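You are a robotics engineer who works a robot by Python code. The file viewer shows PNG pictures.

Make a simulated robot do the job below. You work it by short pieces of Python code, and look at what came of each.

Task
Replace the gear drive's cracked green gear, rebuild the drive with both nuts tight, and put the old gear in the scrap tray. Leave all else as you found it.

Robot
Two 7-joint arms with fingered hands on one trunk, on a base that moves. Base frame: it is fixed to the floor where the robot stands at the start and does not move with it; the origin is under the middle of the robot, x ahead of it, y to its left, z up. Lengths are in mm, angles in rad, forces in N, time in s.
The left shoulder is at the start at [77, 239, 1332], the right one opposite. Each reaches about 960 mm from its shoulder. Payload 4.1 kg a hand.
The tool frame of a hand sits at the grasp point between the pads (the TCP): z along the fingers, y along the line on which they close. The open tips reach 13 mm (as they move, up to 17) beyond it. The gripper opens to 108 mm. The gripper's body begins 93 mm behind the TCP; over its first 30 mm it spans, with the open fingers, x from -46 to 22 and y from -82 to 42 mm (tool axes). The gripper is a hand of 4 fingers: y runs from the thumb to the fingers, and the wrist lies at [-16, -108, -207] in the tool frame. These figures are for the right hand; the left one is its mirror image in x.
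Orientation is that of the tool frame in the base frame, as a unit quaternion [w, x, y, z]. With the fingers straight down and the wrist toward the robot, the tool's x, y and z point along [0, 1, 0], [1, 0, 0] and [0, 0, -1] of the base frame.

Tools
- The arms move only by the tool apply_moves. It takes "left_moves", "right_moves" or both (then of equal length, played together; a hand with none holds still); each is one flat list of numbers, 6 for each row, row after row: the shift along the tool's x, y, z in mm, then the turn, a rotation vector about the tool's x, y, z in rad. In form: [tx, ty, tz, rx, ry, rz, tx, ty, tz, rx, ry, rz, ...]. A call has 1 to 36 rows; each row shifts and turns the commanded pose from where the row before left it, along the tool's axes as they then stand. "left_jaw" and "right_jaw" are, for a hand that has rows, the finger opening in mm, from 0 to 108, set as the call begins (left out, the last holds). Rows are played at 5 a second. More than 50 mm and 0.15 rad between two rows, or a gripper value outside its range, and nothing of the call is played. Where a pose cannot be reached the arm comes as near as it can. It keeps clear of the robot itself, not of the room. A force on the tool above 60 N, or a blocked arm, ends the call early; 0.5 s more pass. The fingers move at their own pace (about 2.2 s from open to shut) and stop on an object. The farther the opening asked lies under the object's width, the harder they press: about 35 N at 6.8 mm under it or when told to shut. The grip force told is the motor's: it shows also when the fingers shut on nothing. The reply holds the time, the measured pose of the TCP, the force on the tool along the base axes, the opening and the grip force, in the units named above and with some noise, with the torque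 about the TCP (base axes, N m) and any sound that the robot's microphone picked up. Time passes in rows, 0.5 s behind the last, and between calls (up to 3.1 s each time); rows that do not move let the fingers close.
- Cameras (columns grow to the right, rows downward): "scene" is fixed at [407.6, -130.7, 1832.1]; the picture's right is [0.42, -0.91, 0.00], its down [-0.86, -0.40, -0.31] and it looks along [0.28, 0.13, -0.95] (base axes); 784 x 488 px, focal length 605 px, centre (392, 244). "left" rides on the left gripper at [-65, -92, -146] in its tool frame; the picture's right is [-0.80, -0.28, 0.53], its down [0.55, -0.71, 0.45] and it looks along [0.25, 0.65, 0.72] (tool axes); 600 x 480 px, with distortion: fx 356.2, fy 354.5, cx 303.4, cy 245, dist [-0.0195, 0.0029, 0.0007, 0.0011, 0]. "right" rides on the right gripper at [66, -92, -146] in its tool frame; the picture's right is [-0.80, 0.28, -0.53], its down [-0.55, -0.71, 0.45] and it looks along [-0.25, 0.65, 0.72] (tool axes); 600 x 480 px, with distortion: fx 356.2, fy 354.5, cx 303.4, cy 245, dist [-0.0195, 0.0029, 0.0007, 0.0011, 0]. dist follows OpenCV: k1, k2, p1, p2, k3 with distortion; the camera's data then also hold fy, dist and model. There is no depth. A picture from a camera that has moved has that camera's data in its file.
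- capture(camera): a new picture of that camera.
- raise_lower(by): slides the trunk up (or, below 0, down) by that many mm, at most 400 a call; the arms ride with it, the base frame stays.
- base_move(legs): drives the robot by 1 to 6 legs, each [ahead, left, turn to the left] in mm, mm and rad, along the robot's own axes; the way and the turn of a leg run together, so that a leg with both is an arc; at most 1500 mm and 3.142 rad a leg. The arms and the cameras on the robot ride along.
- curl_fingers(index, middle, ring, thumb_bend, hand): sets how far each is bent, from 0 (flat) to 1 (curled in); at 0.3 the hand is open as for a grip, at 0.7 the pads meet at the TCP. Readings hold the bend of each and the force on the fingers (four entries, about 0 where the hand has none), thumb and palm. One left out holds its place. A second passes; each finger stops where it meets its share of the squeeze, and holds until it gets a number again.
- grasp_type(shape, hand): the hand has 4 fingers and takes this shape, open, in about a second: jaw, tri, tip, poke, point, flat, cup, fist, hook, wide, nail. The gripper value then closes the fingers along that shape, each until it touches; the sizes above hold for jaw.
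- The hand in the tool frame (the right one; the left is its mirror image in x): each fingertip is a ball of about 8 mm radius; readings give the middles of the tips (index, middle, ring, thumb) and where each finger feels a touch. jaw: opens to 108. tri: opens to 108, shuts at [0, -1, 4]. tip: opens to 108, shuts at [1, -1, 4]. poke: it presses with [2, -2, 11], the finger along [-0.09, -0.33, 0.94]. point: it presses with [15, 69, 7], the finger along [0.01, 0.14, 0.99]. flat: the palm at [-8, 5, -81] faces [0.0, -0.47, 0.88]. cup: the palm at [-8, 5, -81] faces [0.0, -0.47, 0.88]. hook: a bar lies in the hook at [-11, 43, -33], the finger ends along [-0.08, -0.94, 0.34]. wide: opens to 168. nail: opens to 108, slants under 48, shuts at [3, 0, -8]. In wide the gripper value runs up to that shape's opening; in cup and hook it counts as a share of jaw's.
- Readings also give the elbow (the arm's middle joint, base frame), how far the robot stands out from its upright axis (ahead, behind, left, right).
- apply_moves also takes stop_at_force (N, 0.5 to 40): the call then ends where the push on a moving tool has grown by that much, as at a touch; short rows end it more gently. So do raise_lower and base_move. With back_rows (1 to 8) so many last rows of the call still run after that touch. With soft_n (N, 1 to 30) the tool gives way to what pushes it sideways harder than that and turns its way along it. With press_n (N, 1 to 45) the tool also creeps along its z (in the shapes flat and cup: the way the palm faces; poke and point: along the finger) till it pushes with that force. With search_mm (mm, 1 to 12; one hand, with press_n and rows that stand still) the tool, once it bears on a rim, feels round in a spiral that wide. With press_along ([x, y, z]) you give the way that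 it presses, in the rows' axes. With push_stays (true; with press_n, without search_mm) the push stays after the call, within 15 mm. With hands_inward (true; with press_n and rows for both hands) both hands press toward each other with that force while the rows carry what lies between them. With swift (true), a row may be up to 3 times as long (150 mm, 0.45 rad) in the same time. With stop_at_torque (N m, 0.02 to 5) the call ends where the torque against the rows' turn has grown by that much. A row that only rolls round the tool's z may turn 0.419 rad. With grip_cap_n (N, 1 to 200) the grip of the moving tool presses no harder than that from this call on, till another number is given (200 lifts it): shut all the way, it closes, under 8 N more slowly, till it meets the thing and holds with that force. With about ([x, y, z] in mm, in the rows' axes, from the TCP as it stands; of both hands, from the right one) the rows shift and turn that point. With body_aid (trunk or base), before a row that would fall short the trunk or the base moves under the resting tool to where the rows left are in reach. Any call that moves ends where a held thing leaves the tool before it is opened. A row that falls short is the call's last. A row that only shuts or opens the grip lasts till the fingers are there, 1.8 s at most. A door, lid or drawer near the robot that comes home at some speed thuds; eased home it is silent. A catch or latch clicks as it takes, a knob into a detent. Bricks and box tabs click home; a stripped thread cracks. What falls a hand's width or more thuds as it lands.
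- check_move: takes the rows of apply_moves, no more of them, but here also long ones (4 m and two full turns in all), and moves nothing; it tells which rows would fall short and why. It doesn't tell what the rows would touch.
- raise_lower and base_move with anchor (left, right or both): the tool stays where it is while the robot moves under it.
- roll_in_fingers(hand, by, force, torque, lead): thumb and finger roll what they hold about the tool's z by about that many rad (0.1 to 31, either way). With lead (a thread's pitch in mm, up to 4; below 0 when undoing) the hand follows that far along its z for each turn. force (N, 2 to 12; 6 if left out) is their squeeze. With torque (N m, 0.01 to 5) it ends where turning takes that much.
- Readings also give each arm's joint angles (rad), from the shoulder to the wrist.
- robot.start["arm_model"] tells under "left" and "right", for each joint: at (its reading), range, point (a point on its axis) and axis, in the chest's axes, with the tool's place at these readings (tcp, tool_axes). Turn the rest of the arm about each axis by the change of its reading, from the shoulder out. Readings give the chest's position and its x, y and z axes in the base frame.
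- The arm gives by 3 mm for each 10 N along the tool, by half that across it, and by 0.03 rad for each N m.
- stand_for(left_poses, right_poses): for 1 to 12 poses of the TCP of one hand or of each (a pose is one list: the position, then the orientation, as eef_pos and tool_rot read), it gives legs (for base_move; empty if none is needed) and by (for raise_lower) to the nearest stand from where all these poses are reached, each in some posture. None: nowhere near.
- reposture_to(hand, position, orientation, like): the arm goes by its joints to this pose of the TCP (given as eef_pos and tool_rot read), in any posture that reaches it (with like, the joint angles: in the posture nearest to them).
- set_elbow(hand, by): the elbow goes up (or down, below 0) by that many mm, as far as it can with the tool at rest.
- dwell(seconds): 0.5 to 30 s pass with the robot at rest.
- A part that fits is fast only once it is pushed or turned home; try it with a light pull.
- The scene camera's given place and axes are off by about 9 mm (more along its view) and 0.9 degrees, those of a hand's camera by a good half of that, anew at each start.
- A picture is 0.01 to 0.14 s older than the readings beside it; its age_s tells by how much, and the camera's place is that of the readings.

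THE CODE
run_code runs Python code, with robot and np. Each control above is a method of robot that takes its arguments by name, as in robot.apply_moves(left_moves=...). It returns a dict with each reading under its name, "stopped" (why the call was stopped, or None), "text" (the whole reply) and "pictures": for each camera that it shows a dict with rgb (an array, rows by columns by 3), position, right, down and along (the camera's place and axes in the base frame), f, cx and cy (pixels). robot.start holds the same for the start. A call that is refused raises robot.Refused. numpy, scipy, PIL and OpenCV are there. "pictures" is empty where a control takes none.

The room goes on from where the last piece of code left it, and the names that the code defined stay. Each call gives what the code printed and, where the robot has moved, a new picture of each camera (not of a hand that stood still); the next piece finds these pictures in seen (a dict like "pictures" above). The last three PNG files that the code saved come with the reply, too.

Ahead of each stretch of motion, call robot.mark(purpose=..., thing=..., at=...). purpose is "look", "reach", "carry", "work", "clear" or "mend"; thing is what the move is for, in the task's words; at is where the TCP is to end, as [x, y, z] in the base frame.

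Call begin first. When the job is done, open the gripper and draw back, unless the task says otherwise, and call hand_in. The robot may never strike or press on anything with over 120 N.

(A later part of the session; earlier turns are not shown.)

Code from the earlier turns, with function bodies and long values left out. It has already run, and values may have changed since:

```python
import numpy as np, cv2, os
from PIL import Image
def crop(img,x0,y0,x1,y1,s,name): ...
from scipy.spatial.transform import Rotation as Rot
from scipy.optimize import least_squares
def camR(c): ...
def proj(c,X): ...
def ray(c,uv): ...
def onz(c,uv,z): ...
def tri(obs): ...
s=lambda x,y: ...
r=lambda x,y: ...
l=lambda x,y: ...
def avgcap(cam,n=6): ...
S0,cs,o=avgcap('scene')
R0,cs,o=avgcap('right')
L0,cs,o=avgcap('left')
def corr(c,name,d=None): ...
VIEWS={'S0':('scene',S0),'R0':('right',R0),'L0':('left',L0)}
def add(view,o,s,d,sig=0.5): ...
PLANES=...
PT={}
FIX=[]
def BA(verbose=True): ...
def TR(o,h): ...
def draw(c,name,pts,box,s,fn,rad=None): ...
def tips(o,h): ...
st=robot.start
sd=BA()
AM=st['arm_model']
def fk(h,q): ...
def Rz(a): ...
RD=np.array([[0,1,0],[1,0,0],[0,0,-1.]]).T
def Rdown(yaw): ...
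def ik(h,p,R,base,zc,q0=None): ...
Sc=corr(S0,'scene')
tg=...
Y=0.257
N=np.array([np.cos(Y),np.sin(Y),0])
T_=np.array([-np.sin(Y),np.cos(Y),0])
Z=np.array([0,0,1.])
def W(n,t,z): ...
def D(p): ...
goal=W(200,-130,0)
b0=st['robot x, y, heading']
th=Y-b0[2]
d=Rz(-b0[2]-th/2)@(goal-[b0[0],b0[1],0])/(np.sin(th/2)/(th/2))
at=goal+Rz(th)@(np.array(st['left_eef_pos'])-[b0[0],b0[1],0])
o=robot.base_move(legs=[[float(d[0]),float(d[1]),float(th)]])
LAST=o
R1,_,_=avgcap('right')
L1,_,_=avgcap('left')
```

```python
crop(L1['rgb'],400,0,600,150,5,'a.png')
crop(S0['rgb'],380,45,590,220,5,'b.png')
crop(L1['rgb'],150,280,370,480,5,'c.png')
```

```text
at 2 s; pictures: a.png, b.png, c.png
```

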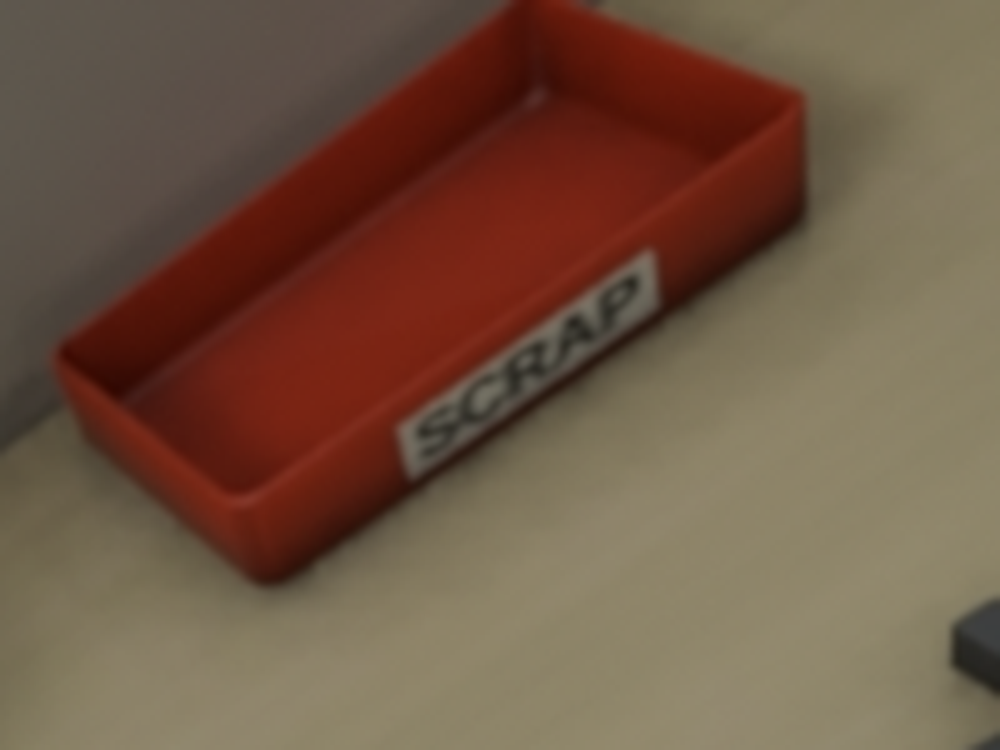

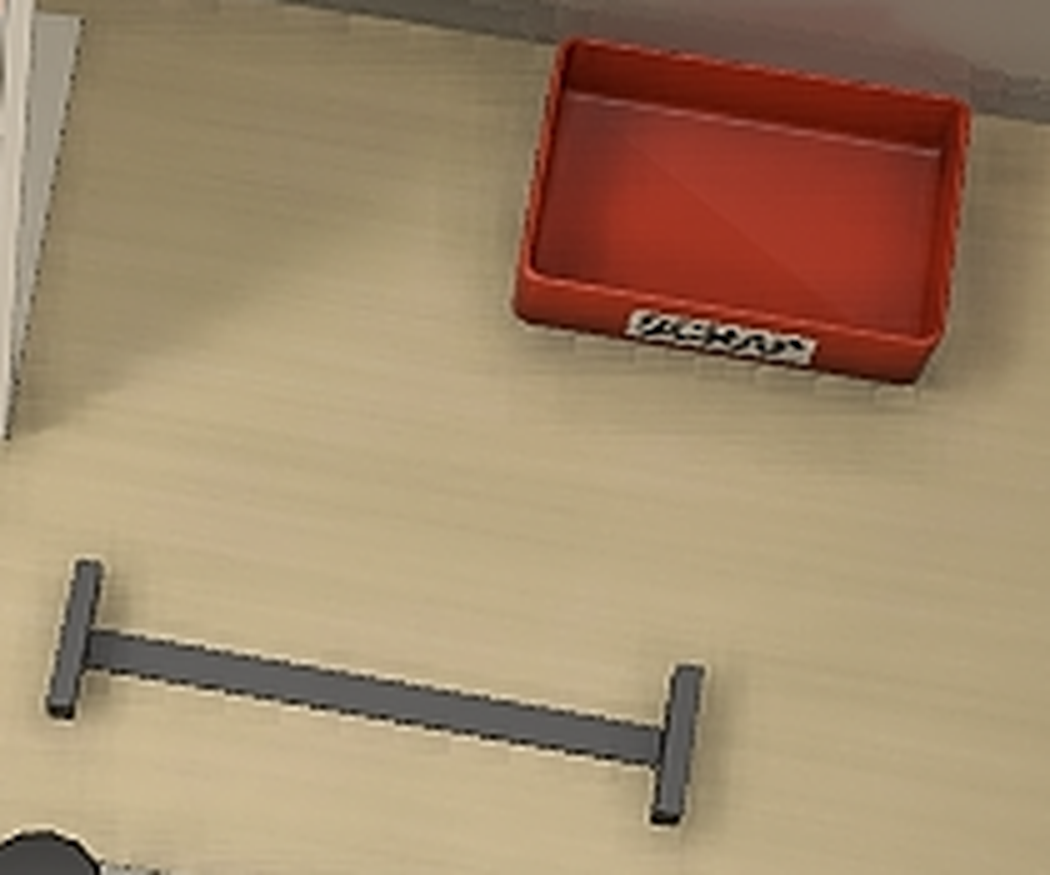

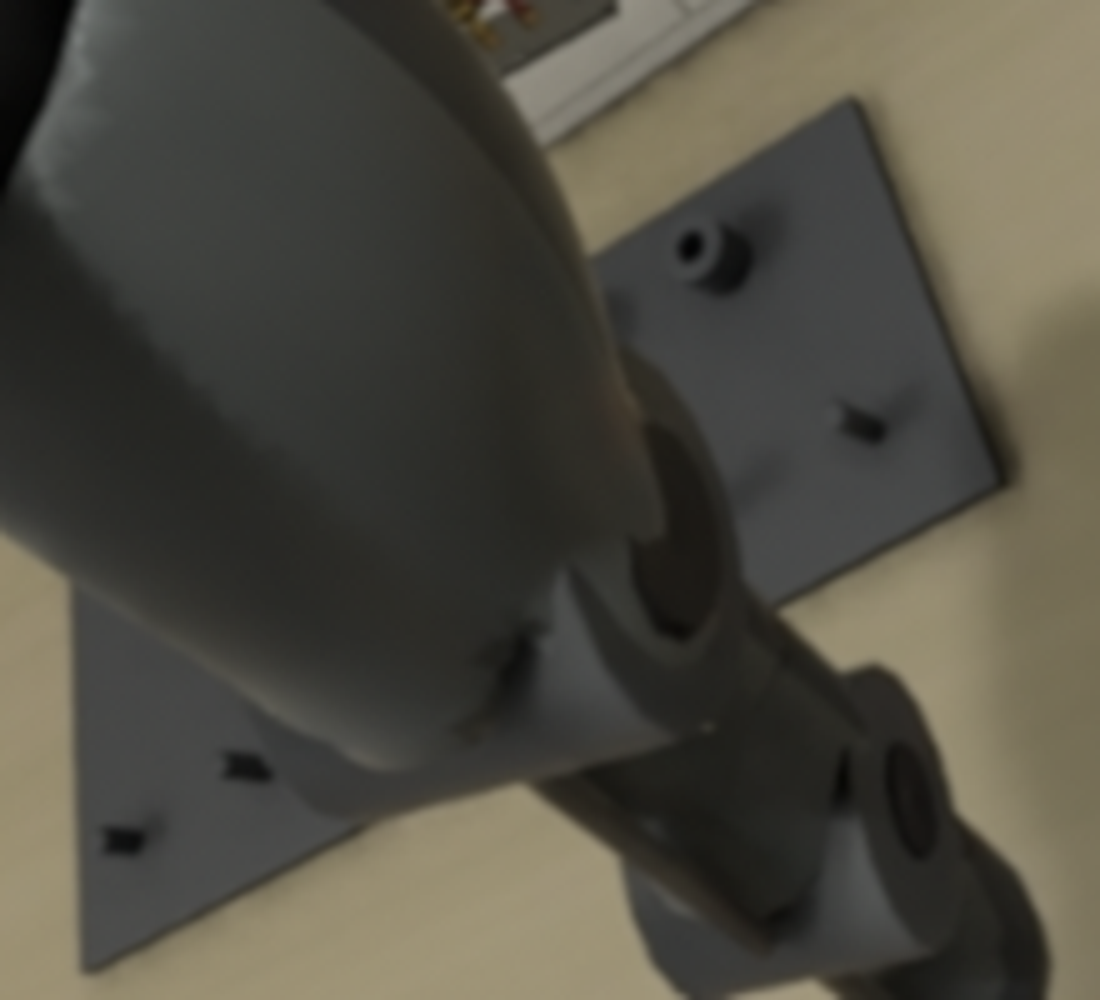

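```python
add('R1',(0,200),4,dict(h8=(61,880),scBR=(570,551),cBR=(636,536),nutR=(362,587),scFR=(200,1118),brBR=(505,581),brFR=(394,748),rRB=(653,54),rRF=(525,204)))
add('L1',(390,220),4.5,dict(h1=(439,1022),h2=(641,935),h3=(857,840),nutL=(186,704),grn=(793,428),cBL=(57,603),brFL=(170,851),rLB=(87,87),rLF=(202,254)))
add('L1',(390,220),4.5,dict(knob=(513,478)),1.0)
add('R1',(150,55),6,dict(sTL=(260,407),sTR=(536,601),sBR=(504,655),sBL=(234,464)))
add('L1',(400,0),5,dict(sTL=(396,430),sTR=(654,248),sBR=(661,306),sBL=(411,480)))
add('S0',(380,45),5,dict(sTL=(631,309),sTR=(817,339),sBR=(809,365),sBL=(626,335),rLB=(89,562),rLF=(61,706),rRB=(691,666),rRF=(667,810)),0.7)
add('R0',(0,0),4,dict(scBR=(839,539),sTL=(769,6),sTR=(927,96),sBR=(910,135),sBL=(757,44),rRB=(779,249)))
add('L0',(270,0),3.6,dict(sTL=(217,294),sTR=(314,190),sBR=(329,216),sBL=(232,317),rLB=(103,673)))
add('R1',(150,55),6,dict(tFL=(112,250),tBL=(335,68),tBR=(850,463),tFR=(708,685)),1.5)
add('L1',(400,0),5,dict(tFL=(240,502),tBL=(58,355),tFR=(801,96)),1.5)
add('S0',(380,45),5,dict(tFL=(524,271),tBL=(568,41),tBR=(966,104),tFR=(936,341)),1.5)
add('L1',(150,280),5,dict(pBR=(853,98),pFR=(1001,481),pFL=(85,968),sock5=(690,248),peg6=(843,415)),0.7)
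add('S0',(150,110),6,dict(pBR=(1060,221),pFR=(985,535),pFL=(58,368),sock5=(884,240),peg6=(916,424)),0.7)
PLANES[1].append('scBR'); PLANES+= [['rLB','rLF','rRB','rRF'],['tFL','tBL','tBR','tFR'],['pBR','pFR','pFL']]
sd=BA()
for n in PT: print(n,PT[n],D(PT[n]),sd[n])
```

```text
S0 rms 0.22 []
R0 rms 0.23 []
  fix R0 [ 0.56 -1.63]
  fix R0 [ 0.43 -1.11]
  fix R0 [0.83 0.54]
L0 rms 0.28 []
  fix L0 [2.31 1.15]
  fix L0 [-0.72  1.08]
  fix L0 [-0.5   2.14]
R1 rms 0.21 []
L1 rms 0.23 []
scene [-3.05  3.01  7.88] [-0.27 -0.65 -0.43] sd [3.04 2.98 2.11] [0.16 0.17 0.13]
left [ 1.37 -1.66  7.53] [ 0.59 -0.3   0.11] sd [0.83 0.87 1.59] [0.14 0.13 0.11]
right [-1.39 -2.54 -8.19] [0.05 0.14 0.5 ] sd [0.93 0.83 1.89] [0.14 0.15 0.12]
blu [705.45 -56.6  890.17] [ 667.89 -234.05  890.17] [1.55 0.72 1.61]
cBL [724.93 124.27 788.53] [732.71 -64.07 788.53] [1.41 0.95 1.69]
cBR [ 816.65 -227.4   788.54] [ 732.03 -427.5   788.54] [1.81 0.89 1.69]
cFR [ 682.17 -261.48  788.55] [ 593.3  -426.28  788.55] [1.69 0.92 1.69]
grn [694.68 -15.88 890.22] [ 667.83 -191.93  890.22] [1.34 0.69 1.6 ]
h1 [632.02  70.06 788.56] [629.06 -92.89 788.56] [1.31 0.8  1.69]
h2 [642.05  31.3  788.58] [ 628.92 -132.92  788.58] [1.33 0.76 1.69]
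h3 [652.1   -7.44 788.57] [ 628.8  -172.95  788.57] [1.36 0.75 1.69]
h4 [662.2  -45.8  788.58] [ 628.81 -212.61  788.58] [1.46 0.8  1.69]
h5 [672.28 -84.57 788.55] [ 628.7  -252.68  788.55] [1.51 0.78 1.69]
h6 [ 682.27 -123.15  788.56] [ 628.56 -292.52  788.56] [1.56 0.79 1.69]
h7 [ 692.53 -161.9   788.56] [ 628.64 -332.61  788.56] [1.61 0.8  1.69]
h8 [ 702.36 -200.77  788.58] [ 628.26 -372.7   788.58] [1.61 0.8  1.69]
knob [685.62  20.47 928.51] [ 668.3  -154.47  928.51] [1.53 0.8  2.36]
lBL [623.07 -17.36 788.55] [ 598.19 -175.16  788.55] [1.42 0.82 1.69]
lBR [ 658.27 -153.32  788.52] [ 597.68 -315.6   788.52] [1.55 0.8  1.69]
lTL [638.21 -13.43 788.56] [ 613.84 -175.21  788.56] [1.44 0.82 1.69]
lTR [ 673.21 -149.09  788.59] [ 613.21 -315.31  788.59] [1.57 0.8  1.69]
new [ 724.27 -336.09  805.01] [ 615.05 -509.15  805.01] [2.32 1.08 2.71]
nutL [671.29  74.96 904.5 ] [668.3  -98.13 904.5 ] [1.24 0.75 1.57]
nutR [ 745.31 -209.81  904.54] [ 667.5  -392.36  904.54] [1.59 0.71 1.56]
red [ 729.76 -149.71  890.27] [ 667.74 -330.28  890.27] [1.67 0.72 1.6 ]
scBL [719.38 112.84 787.14] [724.43 -73.71 787.14] [1.57 1.04 1.75]
scFL [604.23  83.22 787.16] [605.54 -73.09 787.16] [1.37 0.91 1.75]
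scFR [ 690.6  -249.15  787.15] [ 604.59 -416.5   787.15] [1.65 0.85 1.74]
yel [ 717.3  -101.02  890.21] [ 668.06 -280.03  890.21] [1.61 0.71 1.6 ]
pBR [820.32 217.71 784.37] [848.72   2.05 784.37] [2.51 2.04 4.01]
pFL [641.36 478.63 784.37] [741.96 299.89 784.37] [1.68 3.58 4.  ]
pFR [715.64 189.88 784.37] [740.4    1.74 784.37] [1.85 1.8  4.01]
peg6 [734.33 221.33 798.53] [766.47  27.41 798.53] [3.03 4.08 8.19]
rLB [853.78  83.93 794.91] [ 847.07 -135.84  794.91] [1.89 1.05 2.27]
rLF [796.81  68.4  794.91] [ 788.03 -136.38  794.91] [1.65 0.98 2.28]
rRB [ 910.9  -134.68  794.93] [ 846.75 -361.79  794.93] [2.15 0.99 2.27]
rRF [ 854.2  -148.79  794.91] [ 788.33 -361.03  794.91] [1.9  0.95 2.28]
sBL [1031.52  -59.97  789.58] [ 982.4  -320.19  789.58] [2.44 1.05 2.27]
sBR [1048.54 -128.42  790.46] [ 981.46 -390.72  790.46] [2.53 1.04 2.25]
sTL [1032.87  -59.41  806.06] [ 983.84 -319.99  806.06] [2.42 1.04 2.21]
sTR [1048.73 -127.94  808.75] [ 981.77 -390.31  808.75] [2.52 1.03 2.19]
scBR [ 804.58 -219.46  787.18] [ 722.37 -416.76  787.18] [1.79 0.9  1.75]
sock5 [782.48 256.97 806.14] [822.1   49.64 806.14] [3.15 3.74 6.52]
tBL [1123.91    6.92  816.03] [1088.75 -278.99  816.03] [3.69 1.87 2.72]
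tBR [1162.88 -142.23  816.03] [1088.54 -433.13  816.03] [4.2  2.15 2.72]
tFL [1024.73  -18.65  816.03] [ 986.33 -278.5   816.03] [3.1  1.62 2.71]
tFR [1063.19 -167.83  816.04] [ 985.61 -432.56  816.04] [3.42 1.54 2.71]
at 2 s; pictures: none, as the robot has not moved
```

```python
def circ(c,r,n=48,R=None):
    a=np.linspace(0,2*np.pi,n+1); P_=np.c_[r*np.cos(a),r*np.sin(a),0*a]
    if R is not None: P_=P_@R.T
    return np.array(c)+P_
def over(c,name,lines,box,s,fn,pts=(),gain=1.0,rot=0):
    x0,y0,x1,y1=box
    rgb=c['rgb'][y0:y1,x0:x1]
    if gain!=1: rgb=(255*np.clip((rgb/255.),0,1)**(1/gain)).astype(np.uint8)
    im=np.array(Image.fromarray(rgb).resize((int((x1-x0)*s),int((y1-y0)*s)),Image.BICUBIC))
    cc=corr(c,name); cols=[(255,0,255),(0,255,255),(255,255,0),(0,255,0),(255,255,255)]
    for i,L in enumerate(lines):
        u=(proj(cc,L)-[x0,y0])*s-0.5
        cv2.polylines(im,[np.round(u*16).astype(np.int32)],False,cols[i%5],1,cv2.LINE_AA,4)
    for X in pts:
        u=(proj(cc,X)[0]-[x0,y0])*s; cv2.drawMarker(im,tuple(int(round(a)) for a in u),(255,0,255),cv2.MARKER_CROSS,10,1)
    Image.fromarray(im).save(fn)
TS=dict(nutL=-98.1,inp=-154,grn=-192,blu=-234,yel=-280,red=-330.2,nutR=-392.3)
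def AX(k,z): return W(668.3+(TS[k]+98.1)*0.0025,TS[k],z)
lines=[circ(AX('inp',928.5),19),circ(AX('inp',916),20),circ(AX('inp',889),8),circ(AX('inp',899),8),circ(AX('nutL',904),16),circ(AX('nutL',889),16),
 circ(AX('grn',822),26),circ(AX('grn',836),16),circ(AX('blu',834),30),circ(AX('blu',848),16),circ(AX('yel',846),34),circ(AX('yel',860),16),circ(AX('red',858),38),circ(AX('nutR',904),16),circ(AX('nutR',889),16)]
over(L0,'left',lines,(280,120,450,280),7,'a.png',gain=1.5)
over(R0,'right',lines,(0,0,240,150),5.5,'b.png',gain=1.3)
over(L0,'left',[],(280,120,450,280),7,'c.png',gain=1.5)
print(D(onz(corr(R1,'right'),(505/4,200+581/4),889)),D(onz(corr(R1,'right'),(394/4,200+748/4),889)),D(onz(corr(L1,'left'),(390+170/4.5,220+851/4.5),889)))
```

```text
[ 681.31 -408.85  889.  ] [ 653.43 -409.06  889.  ] [654.58 -82.37 889.  ]
at 2 s; pictures: a.png, b.png, c.png
```

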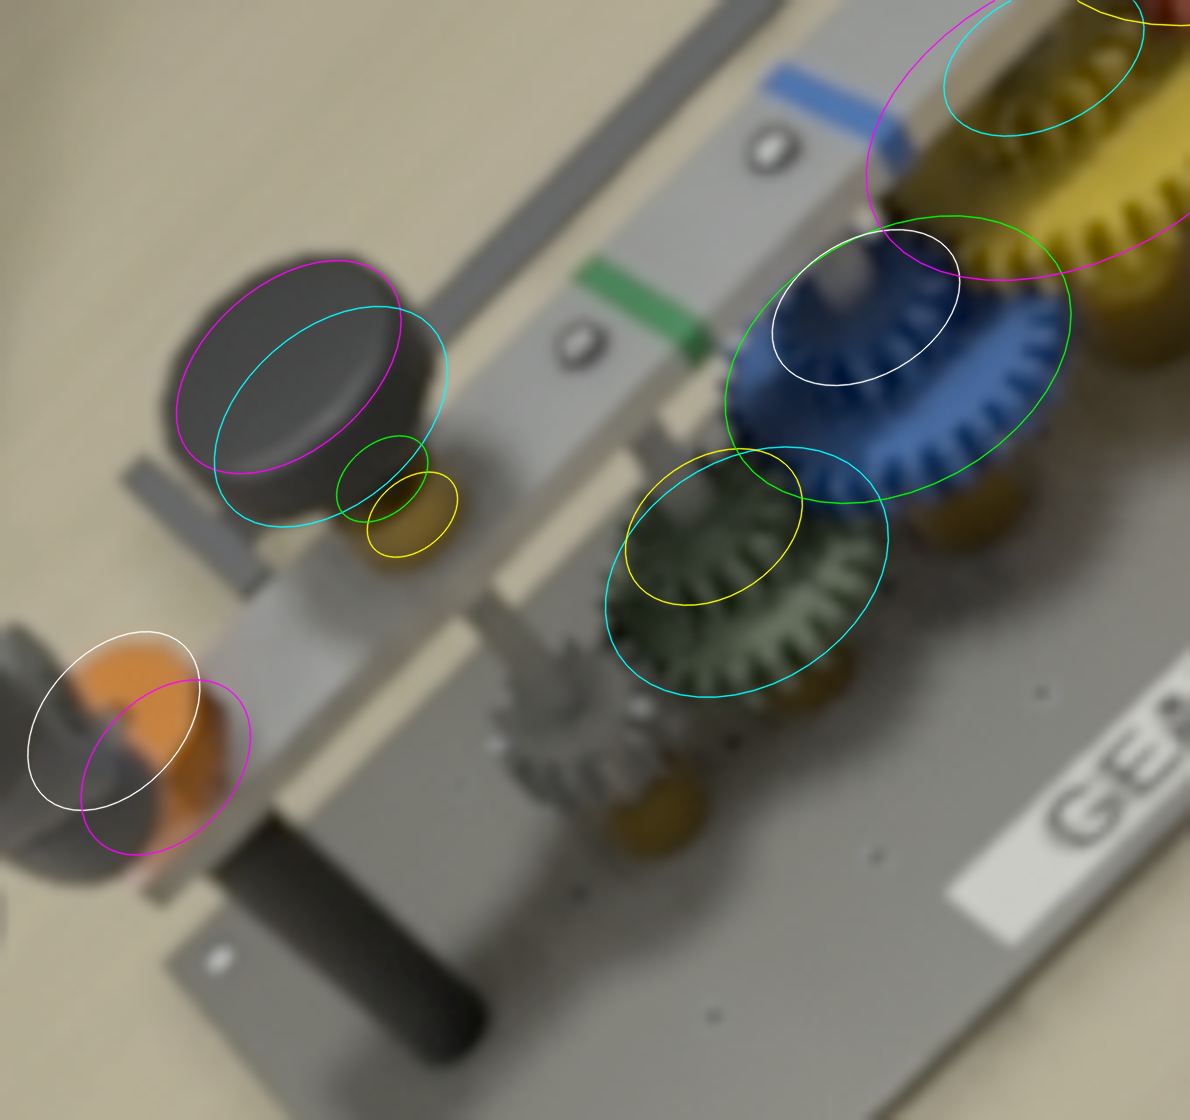

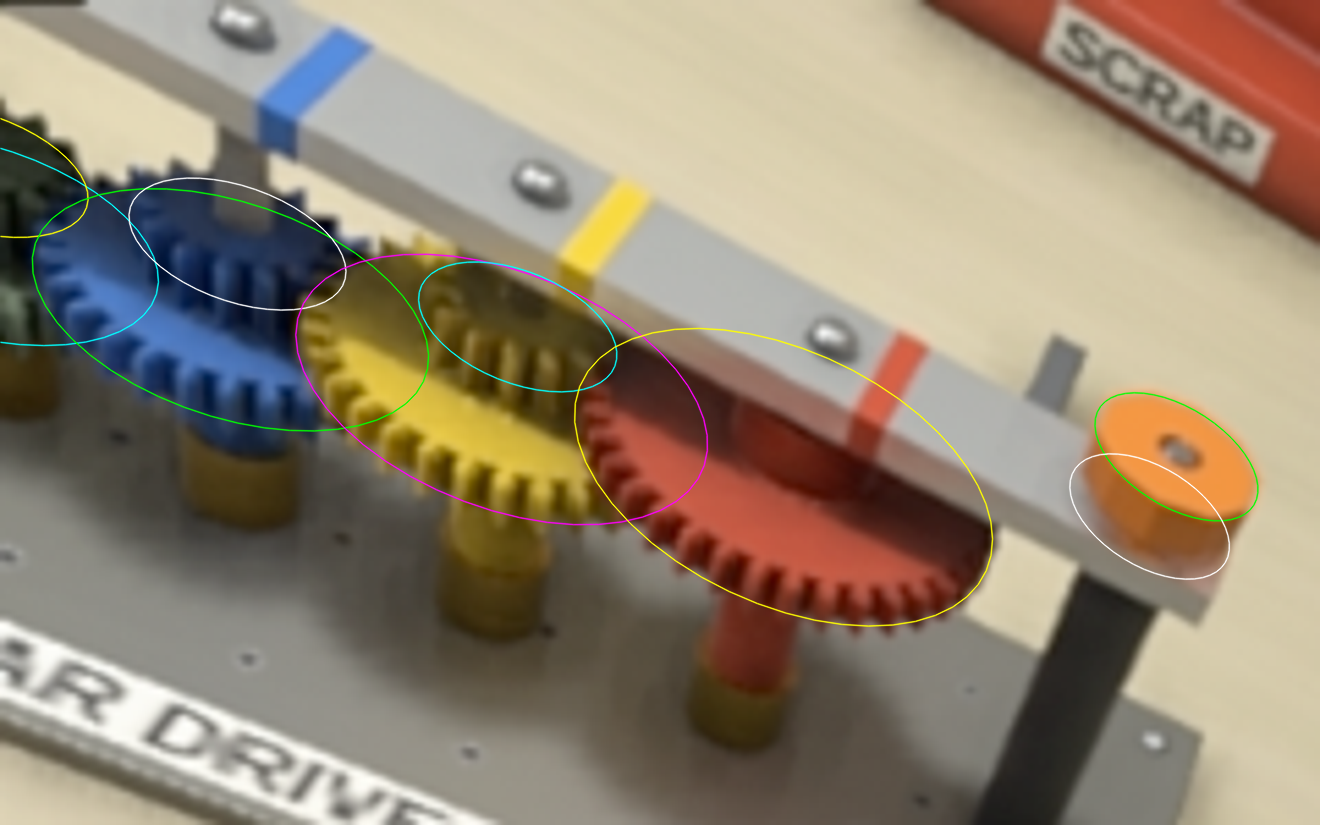

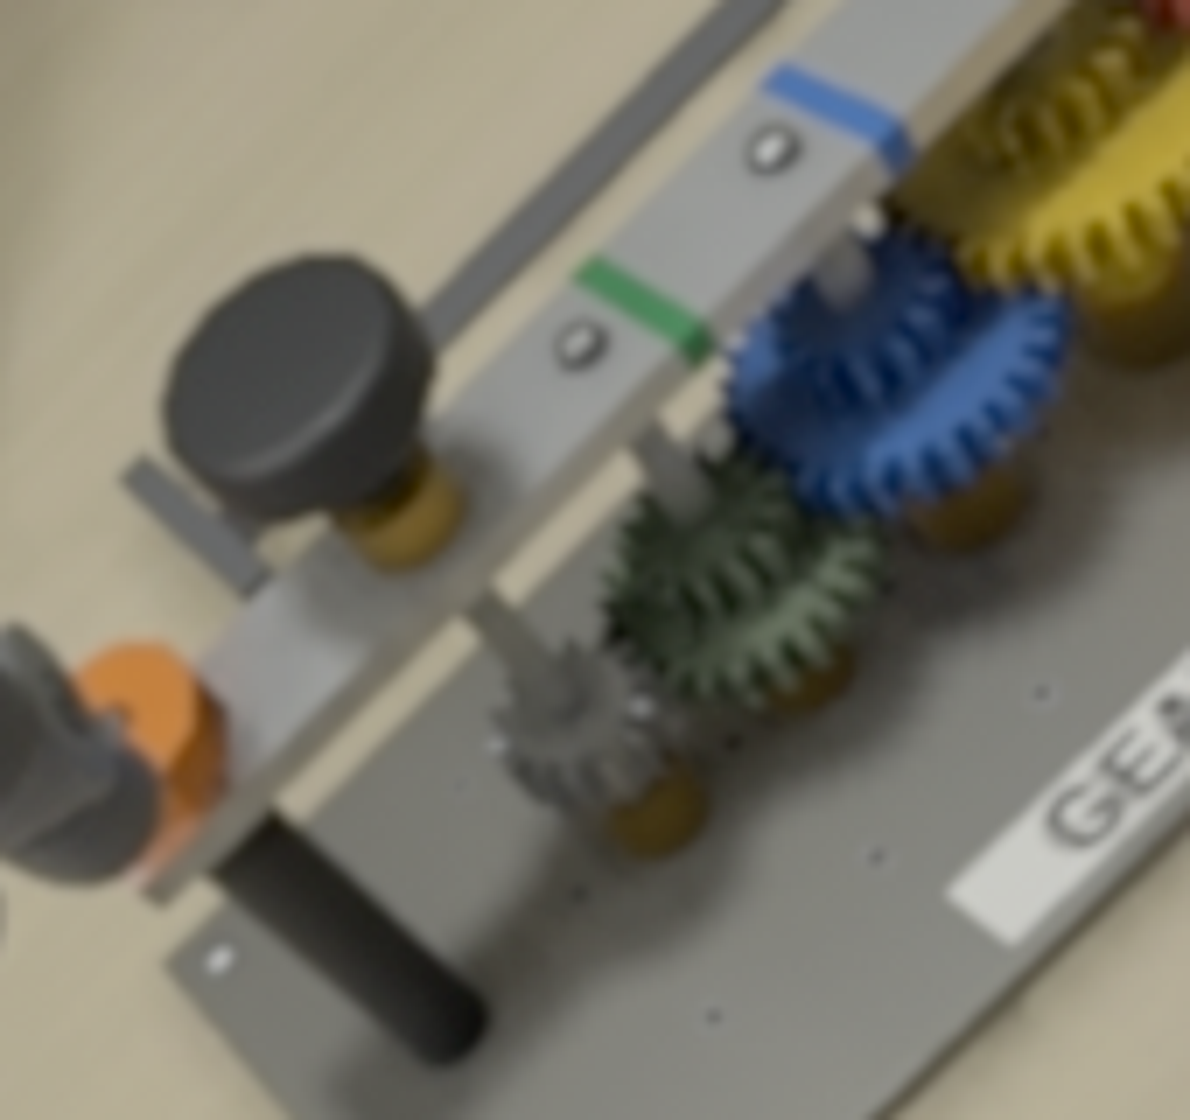

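```python
from scipy.spatial.transform import Slerp
LOG=[]
def pose(h): return TR(LAST,h)
def brief(o,hs=('left','right')):
    print('t',o['time'],'stopped:',o['stopped'])
    for h in hs:
        p,R=TR(o,h); rv=Rot.from_matrix(R@Rdown(Y).T).as_rotvec()
        print(' ',h,'ntz',D(p),'rot(n,t,z)',np.round(D(rv)*1000).astype(int),'F(n,t,z)',D(np.array(o[h+'_wrist_force'])),'Tq',D(np.array(o[h+'_torque'])),'w',o[h+'_width'],'g',o[h+'_grip_force'])
        print('    ff',o[h+'_finger forces'],'tips',o[h+'_fingertips'],'q',o[h+'_joint angles'])
    known=('time','left_','right_','trunk travel','robot x','stands out','chest')
    for ln in o['text'].split('\n'):
        if not ln.startswith(known) or 'touch' in ln or 'mean' in ln: print('  >',ln)
def do(fn,hs=None,quiet=False,**kw):
    global LAST
    o=getattr(robot,fn)(**kw)
    if 'left_eef_pos' in o: LAST=o; LOG.append((fn,kw,{k:v for k,v in o.items() if k!='pictures'}))
    if hs is None: hs=[h for h in('left','right') if h+'_moves' in kw or kw.get('hand')==h] or ['left','right']
    if not quiet: brief(o,hs)
    return o
def curve(p0,wps,blend):
    P_=[np.array(p0,float)]+[np.array(w,float) for w in wps]; out=[P_[0]]
    for i in range(1,len(P_)-1):
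        a,b,c=P_[i-1],P_[i],P_[i+1]; la,lc=np.linalg.norm(b-a),np.linalg.norm(c-b)
        bl=blend[i-1] if hasattr(blend,'__len__') else blend
        ra=min(bl,la*(0.5 if i>1 else 0.9)); rc=min(bl,lc*(0.5 if i<len(P_)-2 else 0.9))
        s_=b+(a-b)/max(la,1e-6)*ra; e=b+(c-b)/max(lc,1e-6)*rc
        for u in np.linspace(0,1,12): out.append((1-u)**2*s_+2*u*(1-u)*b+u*u*e)
    out.append(P_[-1]); out=np.array(out)
    return out,np.r_[0,np.cumsum(np.linalg.norm(np.diff(out,axis=0),axis=1))]
def nrows(h,wps,R=None,step=30,blend=25,**k):
    p0,R0_=pose(h); _,s_=curve(p0,wps,blend); ang=0 if R is None else np.linalg.norm(Rot.from_matrix(R0_.T@R).as_rotvec())
    return int(min(36,max(2,np.ceil(1.4*s_[-1]/step),np.ceil(1.5*ang/0.11))))
def rows(h,wps,R=None,step=30,blend=25,n=None,rspan=(0,1),ease=0.75):
    p0,R0_=pose(h); C,s_=curve(p0,wps,blend); n=n or nrows(h,wps,R,step,blend)
    rv=np.zeros(3) if R is None else Rot.from_matrix(R0_.T@R).as_rotvec()
    out=[]; pp,Rp=p0,R0_
    for i in range(1,n+1):
        u=i/n; u=(1-ease)*u+ease*(3*u*u-2*u**3); p=np.array([np.interp(u*s_[-1],s_,C[:,j]) for j in range(3)])
        w=np.clip((u-rspan[0])/(rspan[1]-rspan[0]),0,1); Rn=R0_@Rot.from_rotvec(rv*w).as_matrix()
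        out+=list(Rp.T@(p-pp))+list(Rot.from_matrix(Rp.T@Rn).as_rotvec()); pp,Rp=p,Rn
    return [float(x) for x in out]
def go(h,wps,R=None,jaw=None,step=30,blend=25,n=None,rspan=(0,1),ease=0.75,hold=0,**kw):
    r_=rows(h,wps,R,step,blend,n,rspan,ease)+[0.]*6*hold
    kw[h+'_moves']=r_
    if jaw is not None: kw[h+'_jaw']=float(jaw)
    return do('apply_moves',**kw)
def go2(a,b,**kw):
    n=max(nrows('left',**{k:v for k,v in a.items() if k!='jaw'}),nrows('right',**{k:v for k,v in b.items() if k!='jaw'}))
    for h,x in(('left',a),('right',b)):
        kw[h+'_moves']=rows(h,n=n,**{k:v for k,v in x.items() if k!='jaw'})
        if x.get('jaw') is not None: kw[h+'_jaw']=float(x['jaw'])
    return do('apply_moves',**kw)
def grip(h,jaw,n=1,**kw):
    kw[h+'_moves']=[0.]*6*n; kw[h+'_jaw']=float(jaw); return do('apply_moves',**kw)
def mark(p,t,at): robot.mark(purpose=p,thing=t,at=[float(a) for a in at])
RL=Rdown(Y-0.15)   # left hand turned a little inward
kn=W(668.3,-154.3,927)-RL@np.array([0.7,0,0])
print(robot.check_move(left_moves=rows('left',[kn+60*Z,kn],RL))['text'])
mark('reach','knob',kn)
o=do('grasp_type',shape='tri',hand='left')
o=go('left',[kn+55*Z,kn+22*Z],RL,jaw=66,blend=40)
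```

```text
every row is in reach
left fingertips at the last pose, as now bent (base frame): [[747.0, 17.0, 925.0], [746.0, 36.0, 925.0], [744.0, 54.0, 929.0], [624.0, 20.0, 927.0]]
t 3.4 stopped: None
  left ntz [ 683.29  -71.42 1021.2 ] rot(n,t,z) [2 1 7] F(n,t,z) [-0.66 -0.14 -0.3 ] Tq [-0.05 -0.03  0.01] w 105.6 g 0.0
    ff [0.1, 0.0, 0.0, 0.1, 0.0, 0.0] tips [[-9.6, 60.4, 3.7], [10.3, 62.2, 3.5], [28.0, -7.3, -57.0], [7.9, -60.8, 1.9]] q [0.349, 0.063, -0.74, 2.26, -0.22, -2.011, 0.73]
t 5.6 stopped: None
  left ntz [ 666.39 -155.8   953.1 ] rot(n,t,z) [   2    1 -152] F(n,t,z) [ 0.54  0.89 -1.1 ] Tq [-0.02  0.01  0.02] w 64.4 g 0.0
    ff [0.1, 0.1, 0.0, 0.0, 0.0, 0.1] tips [[-9.2, 40.7, 4.0], [9.7, 40.9, 4.4], [27.2, -8.0, -59.6], [3.6, -40.7, 2.3]] q [0.283, 0.04, -0.923, 2.08, -0.244, -1.768, 0.782]
  > left joints allow a turn about the tool's z of: [4.887, -0.349]
at 6 s; pictures: scene, left
```

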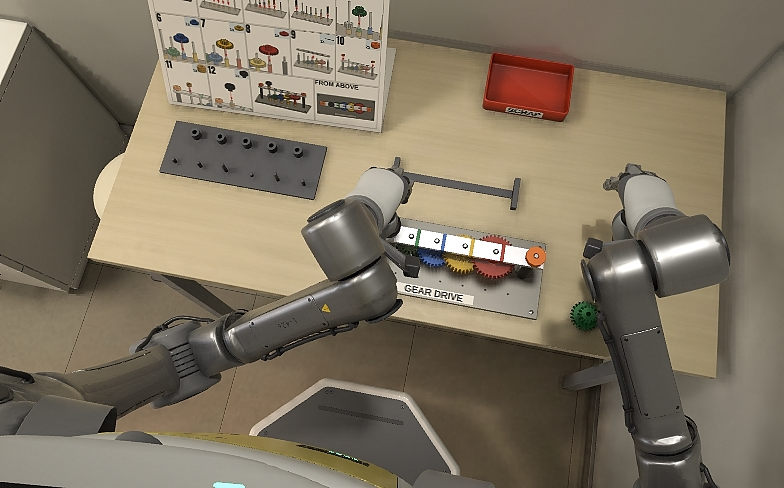

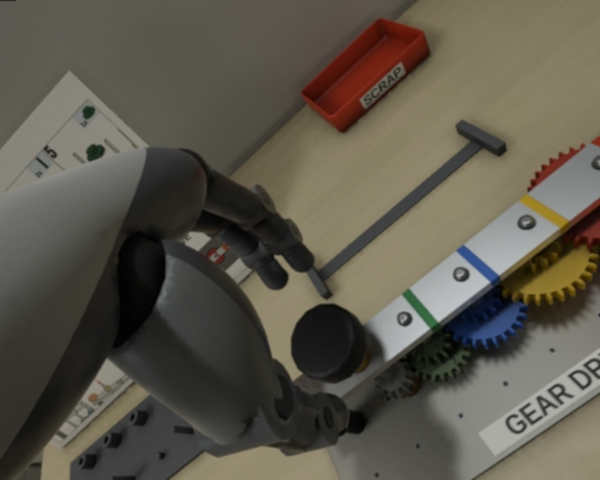

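```python
print(o['pictures']['left']['position'],seen['left']['position'])
L2,_,oo=avgcap('left'); print(L2['position']); VIEWS['L2']=('left',L2)
over(L2,'left',[],(270,230,530,480),4.5,'a.png',pts=[PT[k] for k in('grn','blu','yel','h1','h2','h3','h4','lTL','lBL','rLF','knob')],gain=1.4)
over(L2,'left',[],(420,100,600,330),5,'b.png',pts=[PT[k] for k in('grn','blu','yel','red','rRB','rRF')],gain=1.4)
draw(L2,'left',tips(o,'left'),(230,200,400,460),4.5,'c.png',8)
```

```text
Traceback (most recent call last):
  File "code13", line 2, in <module>
    print(o['pictures']['left']['position'],seen['left']['position'])
          ~~~~~~~~~~~~~^^^^^^^^
KeyError: 'left'
at 6 s; pictures: none, as the robot has not moved
```

```python
print(seen['left']['position'])
L2,_,oo=avgcap('left'); print(L2['position']); VIEWS['L2']=('left',L2)
p,R=pose('left'); print('cam in tool',R.T@(L2['position']-p)); p,R=TR(st,'left'); print(R.T@(L0['position']-p)); p,R=TR(st,'right'); print(R.T@(R0['position']-p))
over(L2,'left',[],(270,230,530,480),4.5,'a.png',pts=[PT[k] for k in('grn','blu','yel','h1','h2','h3','h4','lTL','lBL','rLF','knob')],gain=1.4)
over(L2,'left',[],(420,100,600,330),5,'b.png',pts=[PT[k] for k in('grn','blu','yel','red','rRB','rRF')],gain=1.4)
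draw(L2,'left',tips(o,'left'),(230,200,400,460),4.5,'c.png',8)
```

```text
[ 600.7  -55.2 1098.9]
[ 600.7  -55.2 1098.9]
cam in tool [ -64.56  -90.86 -145.77]
[ -64.5   -90.92 -147.34]
[  66.07  -93.3  -145.28]
at 6 s; pictures: a.png, b.png, c.png
```

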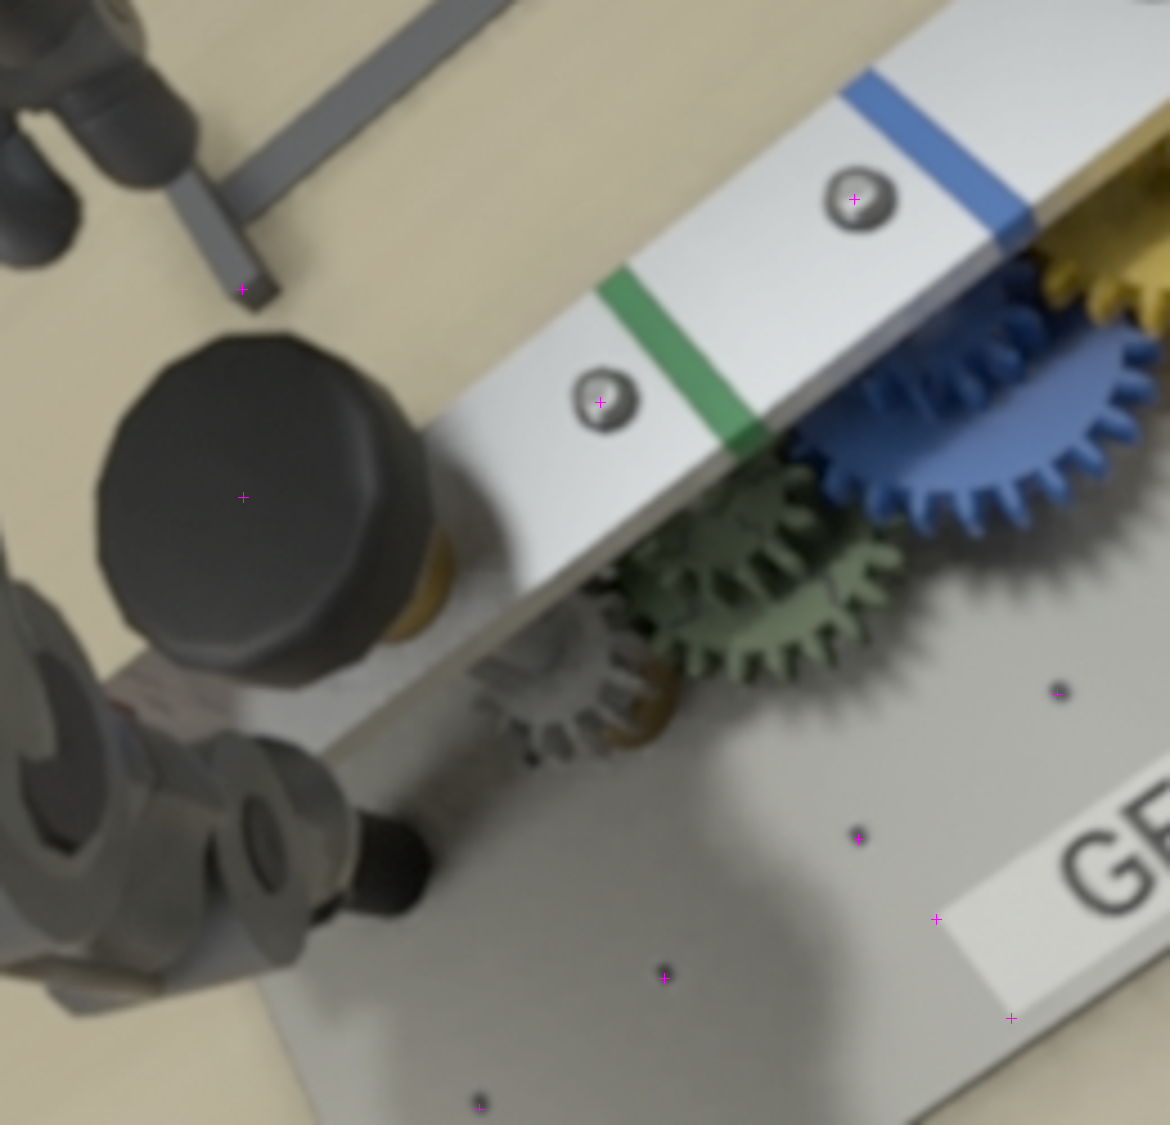

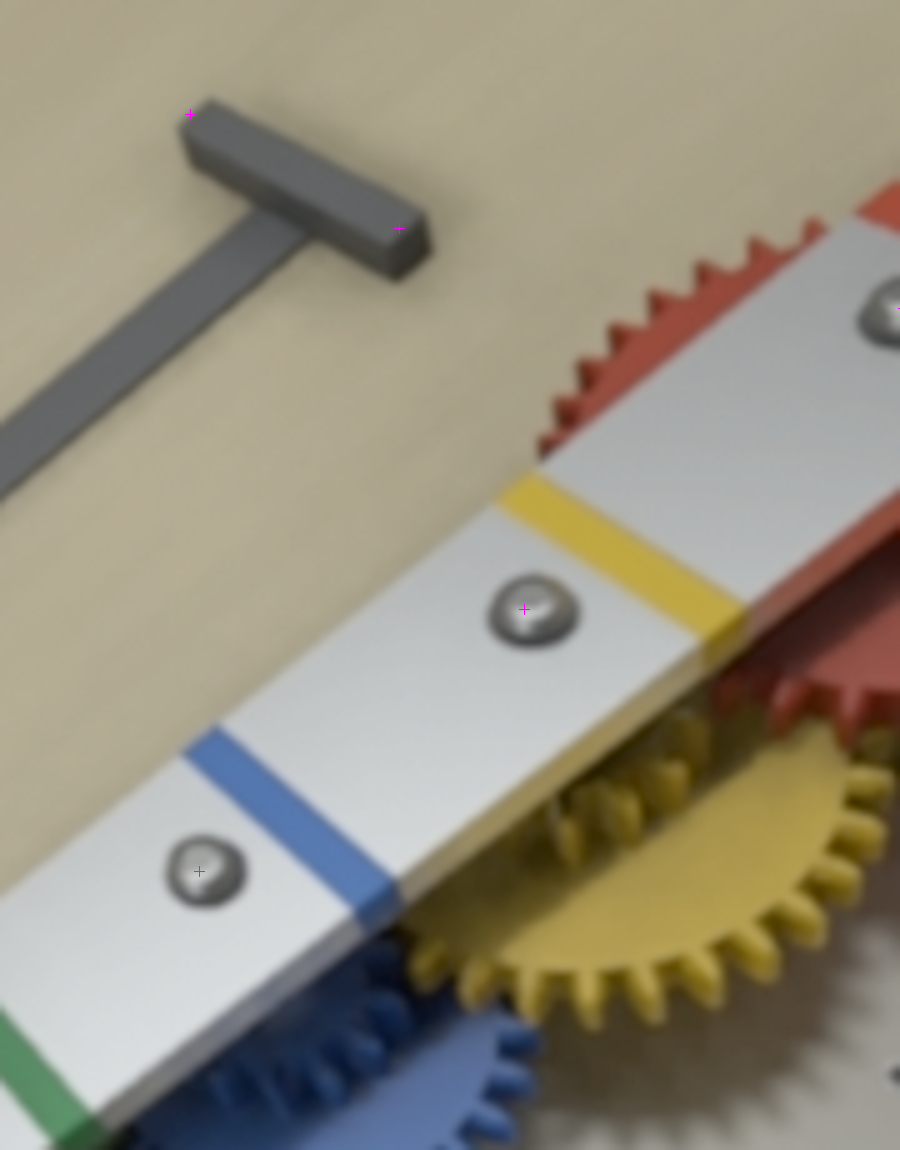

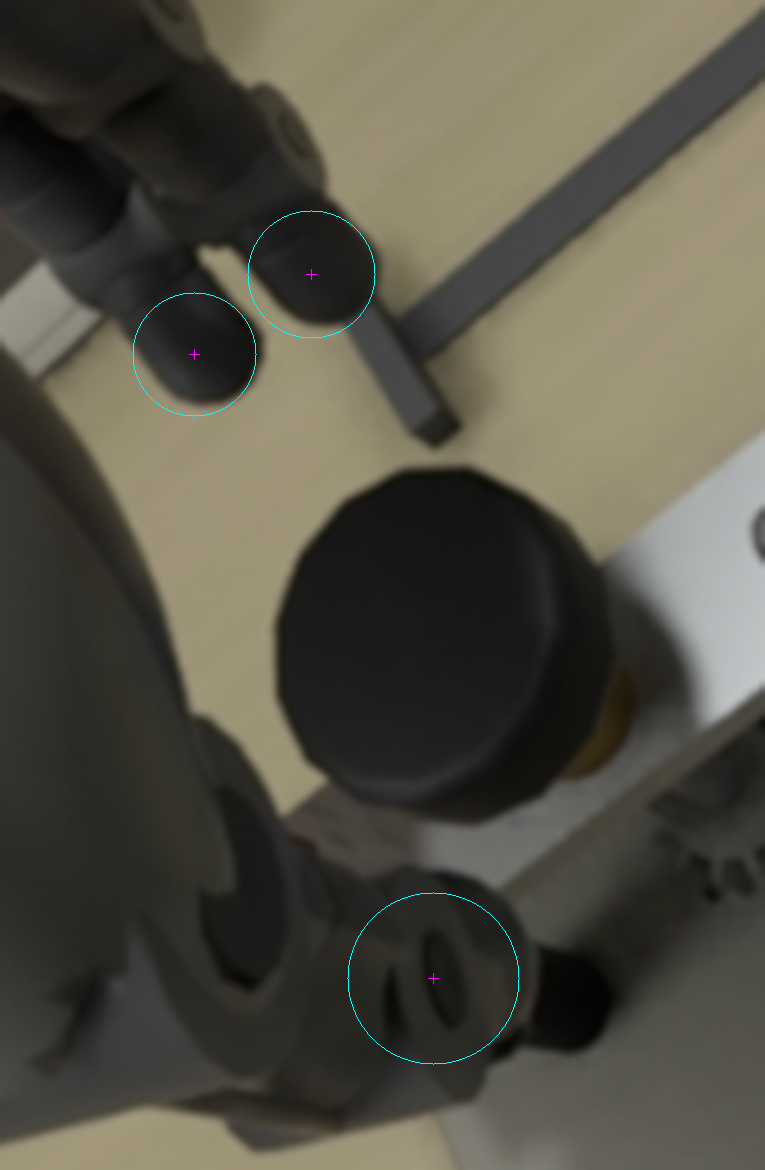

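```python
add('L2',(270,230),4.5,dict(grn=(604,400),blu=(858,198),h1=(480,1102),h2=(665,973),h3=(858,835),h4=(1060,691),lTL=(939,918),lBL=(1012,1018),rLF=(250,288)))
add('L2',(420,100),5,dict(yel=(532,610),rRB=(196,114),rRF=(405,229)))
add('L2',(270,230),4.5,dict(knob=(236,497)),1.0)
T=tips(o,'left')-[0,0,1.5]
for i,u in enumerate([(322,270),(203,349)]): FIX.append(('L2',T[i],np.array((230,200))+np.array(u)/4.5,2.0))
sd=BA()
for n in ['nutL','knob','grn','blu','yel','red','nutR','new','h1','h8']: print(n,D(PT[n]),sd[n])
MOUNT={}
for h,cs_ in (('left',[(L0,st),(L1,LAST if False else None)]),('right',[(R0,st)])):
    p,R=TR(st,h); c=cs_[0][0]; MOUNT[h]=(R.T@(c['position']-p),R.T@camR(c))
def campose(c,h):
    R=camR(c)@MOUNT[h][1].T; return c['position']-R@MOUNT[h][0],R
print(campose(L1,'left')[0],campose(R1,'right')[0],'read: [678.5,104.4,1021.6] [805.3,-283.1,989.4]')
print(D(campose(L2,'left')[0]))
def fresh(h):
    return campose(robot.capture(camera=h)['pictures'][h],h)
def pose(h): return fresh(h)
```

```text
S0 rms 0.22 []
R0 rms 0.24 []
  fix R0 [ 0.72 -1.95]
  fix R0 [ 0.54 -1.46]
  fix R0 [0.88 0.18]
L0 rms 0.32 [('knob', [-1.4, -0.2])]
  fix L0 [2.61 0.61]
  fix L0 [-0.35  0.5 ]
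  fix L0 [-0.08  1.53]
R1 rms 0.22 []
L1 rms 0.26 []
L2 rms 0.24 []
  fix L2 [-0.78  1.29]
  fix L2 [-0.    1.42]
scene [-3.39  3.89  7.02] [-0.24 -0.65 -0.42] sd [2.99 2.92 2.03] [0.16 0.16 0.12]
left [ 1.36 -1.52  7.02] [ 0.53 -0.35  0.1 ] sd [0.66 0.66 1.48] [0.12 0.12 0.11]
right [-1.68 -2.49 -8.59] [0.01 0.18 0.49] sd [0.88 0.82 1.69] [0.13 0.15 0.11]
nutL [668.02 -97.94 904.39] [1.1  0.72 1.43]
knob [ 667.38 -153.97  930.24] [1.26 0.74 1.82]
grn [ 667.51 -191.88  890.06] [1.17 0.62 1.42]
blu [ 667.5  -233.98  890.02] [1.25 0.61 1.42]
yel [ 667.37 -280.04  890.09] [1.31 0.62 1.42]
red [ 667.37 -330.25  890.12] [1.46 0.66 1.42]
nutR [ 667.11 -392.33  904.44] [1.39 0.64 1.41]
new [ 614.59 -509.22  804.9 ] [2.15 0.99 2.6 ]
h1 [628.98 -92.73 788.3 ] [1.12 0.74 1.49]
h8 [ 627.86 -372.71  788.33] [1.39 0.72 1.48]
[ 678.05  101.27 1023.48] [ 806.79 -283.52  988.9 ] read: [678.5,104.4,1021.6] [805.3,-283.1,989.4]
[ 666.59 -156.86  951.31]
at 6 s; pictures: none, as the robot has not moved
```

```python
def Q(q): return Rot.from_quat([q[1],q[2],q[3],q[0]]).as_matrix()
rd=[('L0',L0,TR(st,'left')),('L1',L1,(np.array([678.5,104.4,1021.6]),Q([-0.001,0.608,0.794,0.0]))),('L1b',L1,TR(LOG[0][2],'left')),('L2',L2,TR(LAST,'left')),
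    ('R0',R0,TR(st,'right')),('R1',R1,(np.array([805.3,-283.1,989.4]),Q([-0.001,0.609,0.793,0.0]))),('R1b',R1,TR(LOG[0][2],'right')),('R1c',R1,TR(LOG[1][2],'right'))]
for n,c,(p,R) in rd:
    h='left' if n[0]=='L' else 'right'
    print(n,R.T@(c['position']-p),1000*Rot.from_matrix(R.T@camR(c)@MOUNT[h][1].T).as_rotvec(),p,c['position'])
c=robot.capture(camera='right')['pictures']['right']; print(c['position'],c['along'],R1['along'])
print(repr(LAST['left_eef_pos']),repr(LAST['left_tool_rot']),[k for k in LAST])
print(os.listdir('.'))
```

```text
L0 [ -64.5   -90.92 -147.34] [0. 0. 0.] [ 483.2   50.  1021.9] [ 392.7  -14.5 1169.5]
L1 [ -66.93  -92.07 -149.49] [ 1.51 -1.99  2.  ] [ 678.5  104.4 1021.6] [ 607.3   15.6 1171.1]
L1b [ -66.99  -92.61 -149.89] [ 1.51 -1.99  2.  ] [ 679.   104.6 1021.2] [ 607.3   15.6 1171.1]
L2 [ -64.56  -90.86 -145.77] [-0.14 -3.69  4.55] [684.1  18.7 953.1] [ 600.7  -55.2 1098.9]
R0 [  66.07  -93.3  -145.28] [0. 0. 0.] [ 507.5 -355.7  989.1] [ 414.5 -289.7 1134.6]
R1 [  65.54  -91.62 -144.88] [ 2.05 -1.34  0.7 ] [ 805.3 -283.1  989.4] [ 700.1 -243.6 1134.5]
R1b [  65.83  -91.95 -145.28] [ 2.05 -1.33  3.51] [ 805.8 -283.   989. ] [ 700.1 -243.6 1134.5]
R1c [  65.8   -91.85 -145.18] [ 2.05 -1.33  3.51] [ 805.7 -283.   989.1] [ 700.1 -243.6 1134.5]
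[ 701.7 -243.7 1134.4] [ 0.69 -0.07 -0.72] [ 0.69 -0.07 -0.72]
[684.1, 18.7, 953.1] [-0.001, 0.669, 0.743, 0.0] ['stopped', 'text', 'time', 'left_eef_pos', 'left_tool_rot', 'left_wrist_force', 'left_torque', 'left_width', 'left_grip_force', 'left_shape', 'left_bend', 'left_finger forces', 'left_fingertips', 'left_joint angles', 'left_elbow', 'right_eef_pos', 'right_tool_rot', 'right_wrist_force', 'right_torque', 'right_width', 'right_grip_force', 'right_shape', 'right_bend', 'right_finger forces', 'right_fingertips', 'right_joint angles', 'right_elbow', "left joints allow a turn about the tool's z of", 'trunk travel left (down, up)', 'robot x, y, heading', 'stands out', 'chest position', 'chest axes', 'pictures']
['now.json', '.link', '.new', 'a.png', '.mark', 'c.png', '.shown', 'printed.txt', 'pics', 'b.png']
at 6 s; pictures: none, as the robot has not moved
```

```python
for h,k in(('left','L'),('right','R')):
    Rm=Rot.from_matrix([R.T@camR(c) for n,c,(p,R) in rd if n[0]==k]).mean().as_matrix()
    MOUNT[h]=(np.array([-65,-92,-146.]) if h=='left' else np.array([66,-92,-146.]),Rm)
def fromtool(c,h,p,R):
    Rc=camR(c)@MOUNT[h][1].T; R=Rot.from_matrix([R,Rc]).mean(weights=[0.6,0.4]).as_matrix()
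    c2=dict(c); c2['position']=p+R@MOUNT[h][0]; c2['right'],c2['down'],c2['along']=(R@MOUNT[h][1]).T; c2['tp']=p; c2['tR']=R; c2['rep']=c['position']; return c2
def pose(h): return TR(LAST,h)
RD_={n:x for n,c,x in rd}
def mean_pose(ks): return np.mean([RD_[k][0] for k in ks],0),Rot.from_matrix([RD_[k][1] for k in ks]).mean().as_matrix()
for v,h,c,ks in [('L0','left',L0,['L0']),('L1','left',L1,['L1','L1b']),('L2','left',L2,['L2']),('R0','right',R0,['R0']),('R1','right',R1,['R1','R1b','R1c'])]:
    VIEWS[v]=(h,fromtool(c,h,*mean_pose(ks)))
FIX[-2]=(FIX[-2][0],FIX[-2][1]+[0,0,1.5],*FIX[-2][2:]); FIX[-1]=(FIX[-1][0],FIX[-1][1]+[0,0,1.5],*FIX[-1][2:])
sd=BA()
for n in ['nutL','knob','grn','blu','yel','red','nutR','new','h1','h8']: print(n,D(PT[n]),sd[n])
```

```text
S0 rms 0.21 []
R0 rms 0.26 []
  fix R0 [ 0.08 -1.75]
  fix R0 [-0.05 -1.21]
  fix R0 [0.34 0.48]
L0 rms 0.38 [('knob', [-1.9, -0.1])]
  fix L0 [1.84 0.44]
  fix L0 [-0.89  0.13]
  fix L0 [-0.39  0.98]
R1 rms 0.22 []
L1 rms 0.25 []
L2 rms 0.25 []
  fix L2 [-0.01 -0.42]
  fix L2 [ 1.01 -0.55]
scene [-1.9   2.26  5.37] [-0.38 -0.77 -0.54] sd [2.97 2.89 2.06] [0.16 0.16 0.12]
left [-0.1  -2.66  4.64] [ 0.41 -0.33 -0.02] sd [0.67 0.66 1.48] [0.12 0.12 0.11]
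right [-1.4  -1.46 -8.71] [ 0.13 -0.02  0.41] sd [0.87 0.81 1.7 ] [0.13 0.15 0.11]
nutL [666.69 -97.23 905.28] [1.09 0.72 1.44]
knob [ 666.28 -153.    931.42] [1.26 0.74 1.84]
grn [ 666.59 -191.06  890.78] [1.17 0.62 1.42]
blu [ 666.72 -233.7   890.75] [1.25 0.61 1.43]
yel [ 666.65 -279.99  890.86] [1.31 0.61 1.42]
red [ 666.58 -329.92  890.87] [1.46 0.66 1.43]
nutR [ 666.18 -391.98  905.33] [1.4  0.64 1.42]
new [ 614.03 -508.62  805.79] [2.15 0.98 2.6 ]
h1 [627.31 -92.01 789.42] [1.11 0.74 1.49]
h8 [ 626.79 -372.3   789.45] [1.39 0.71 1.49]
at 6 s; pictures: none, as the robot has not moved
```

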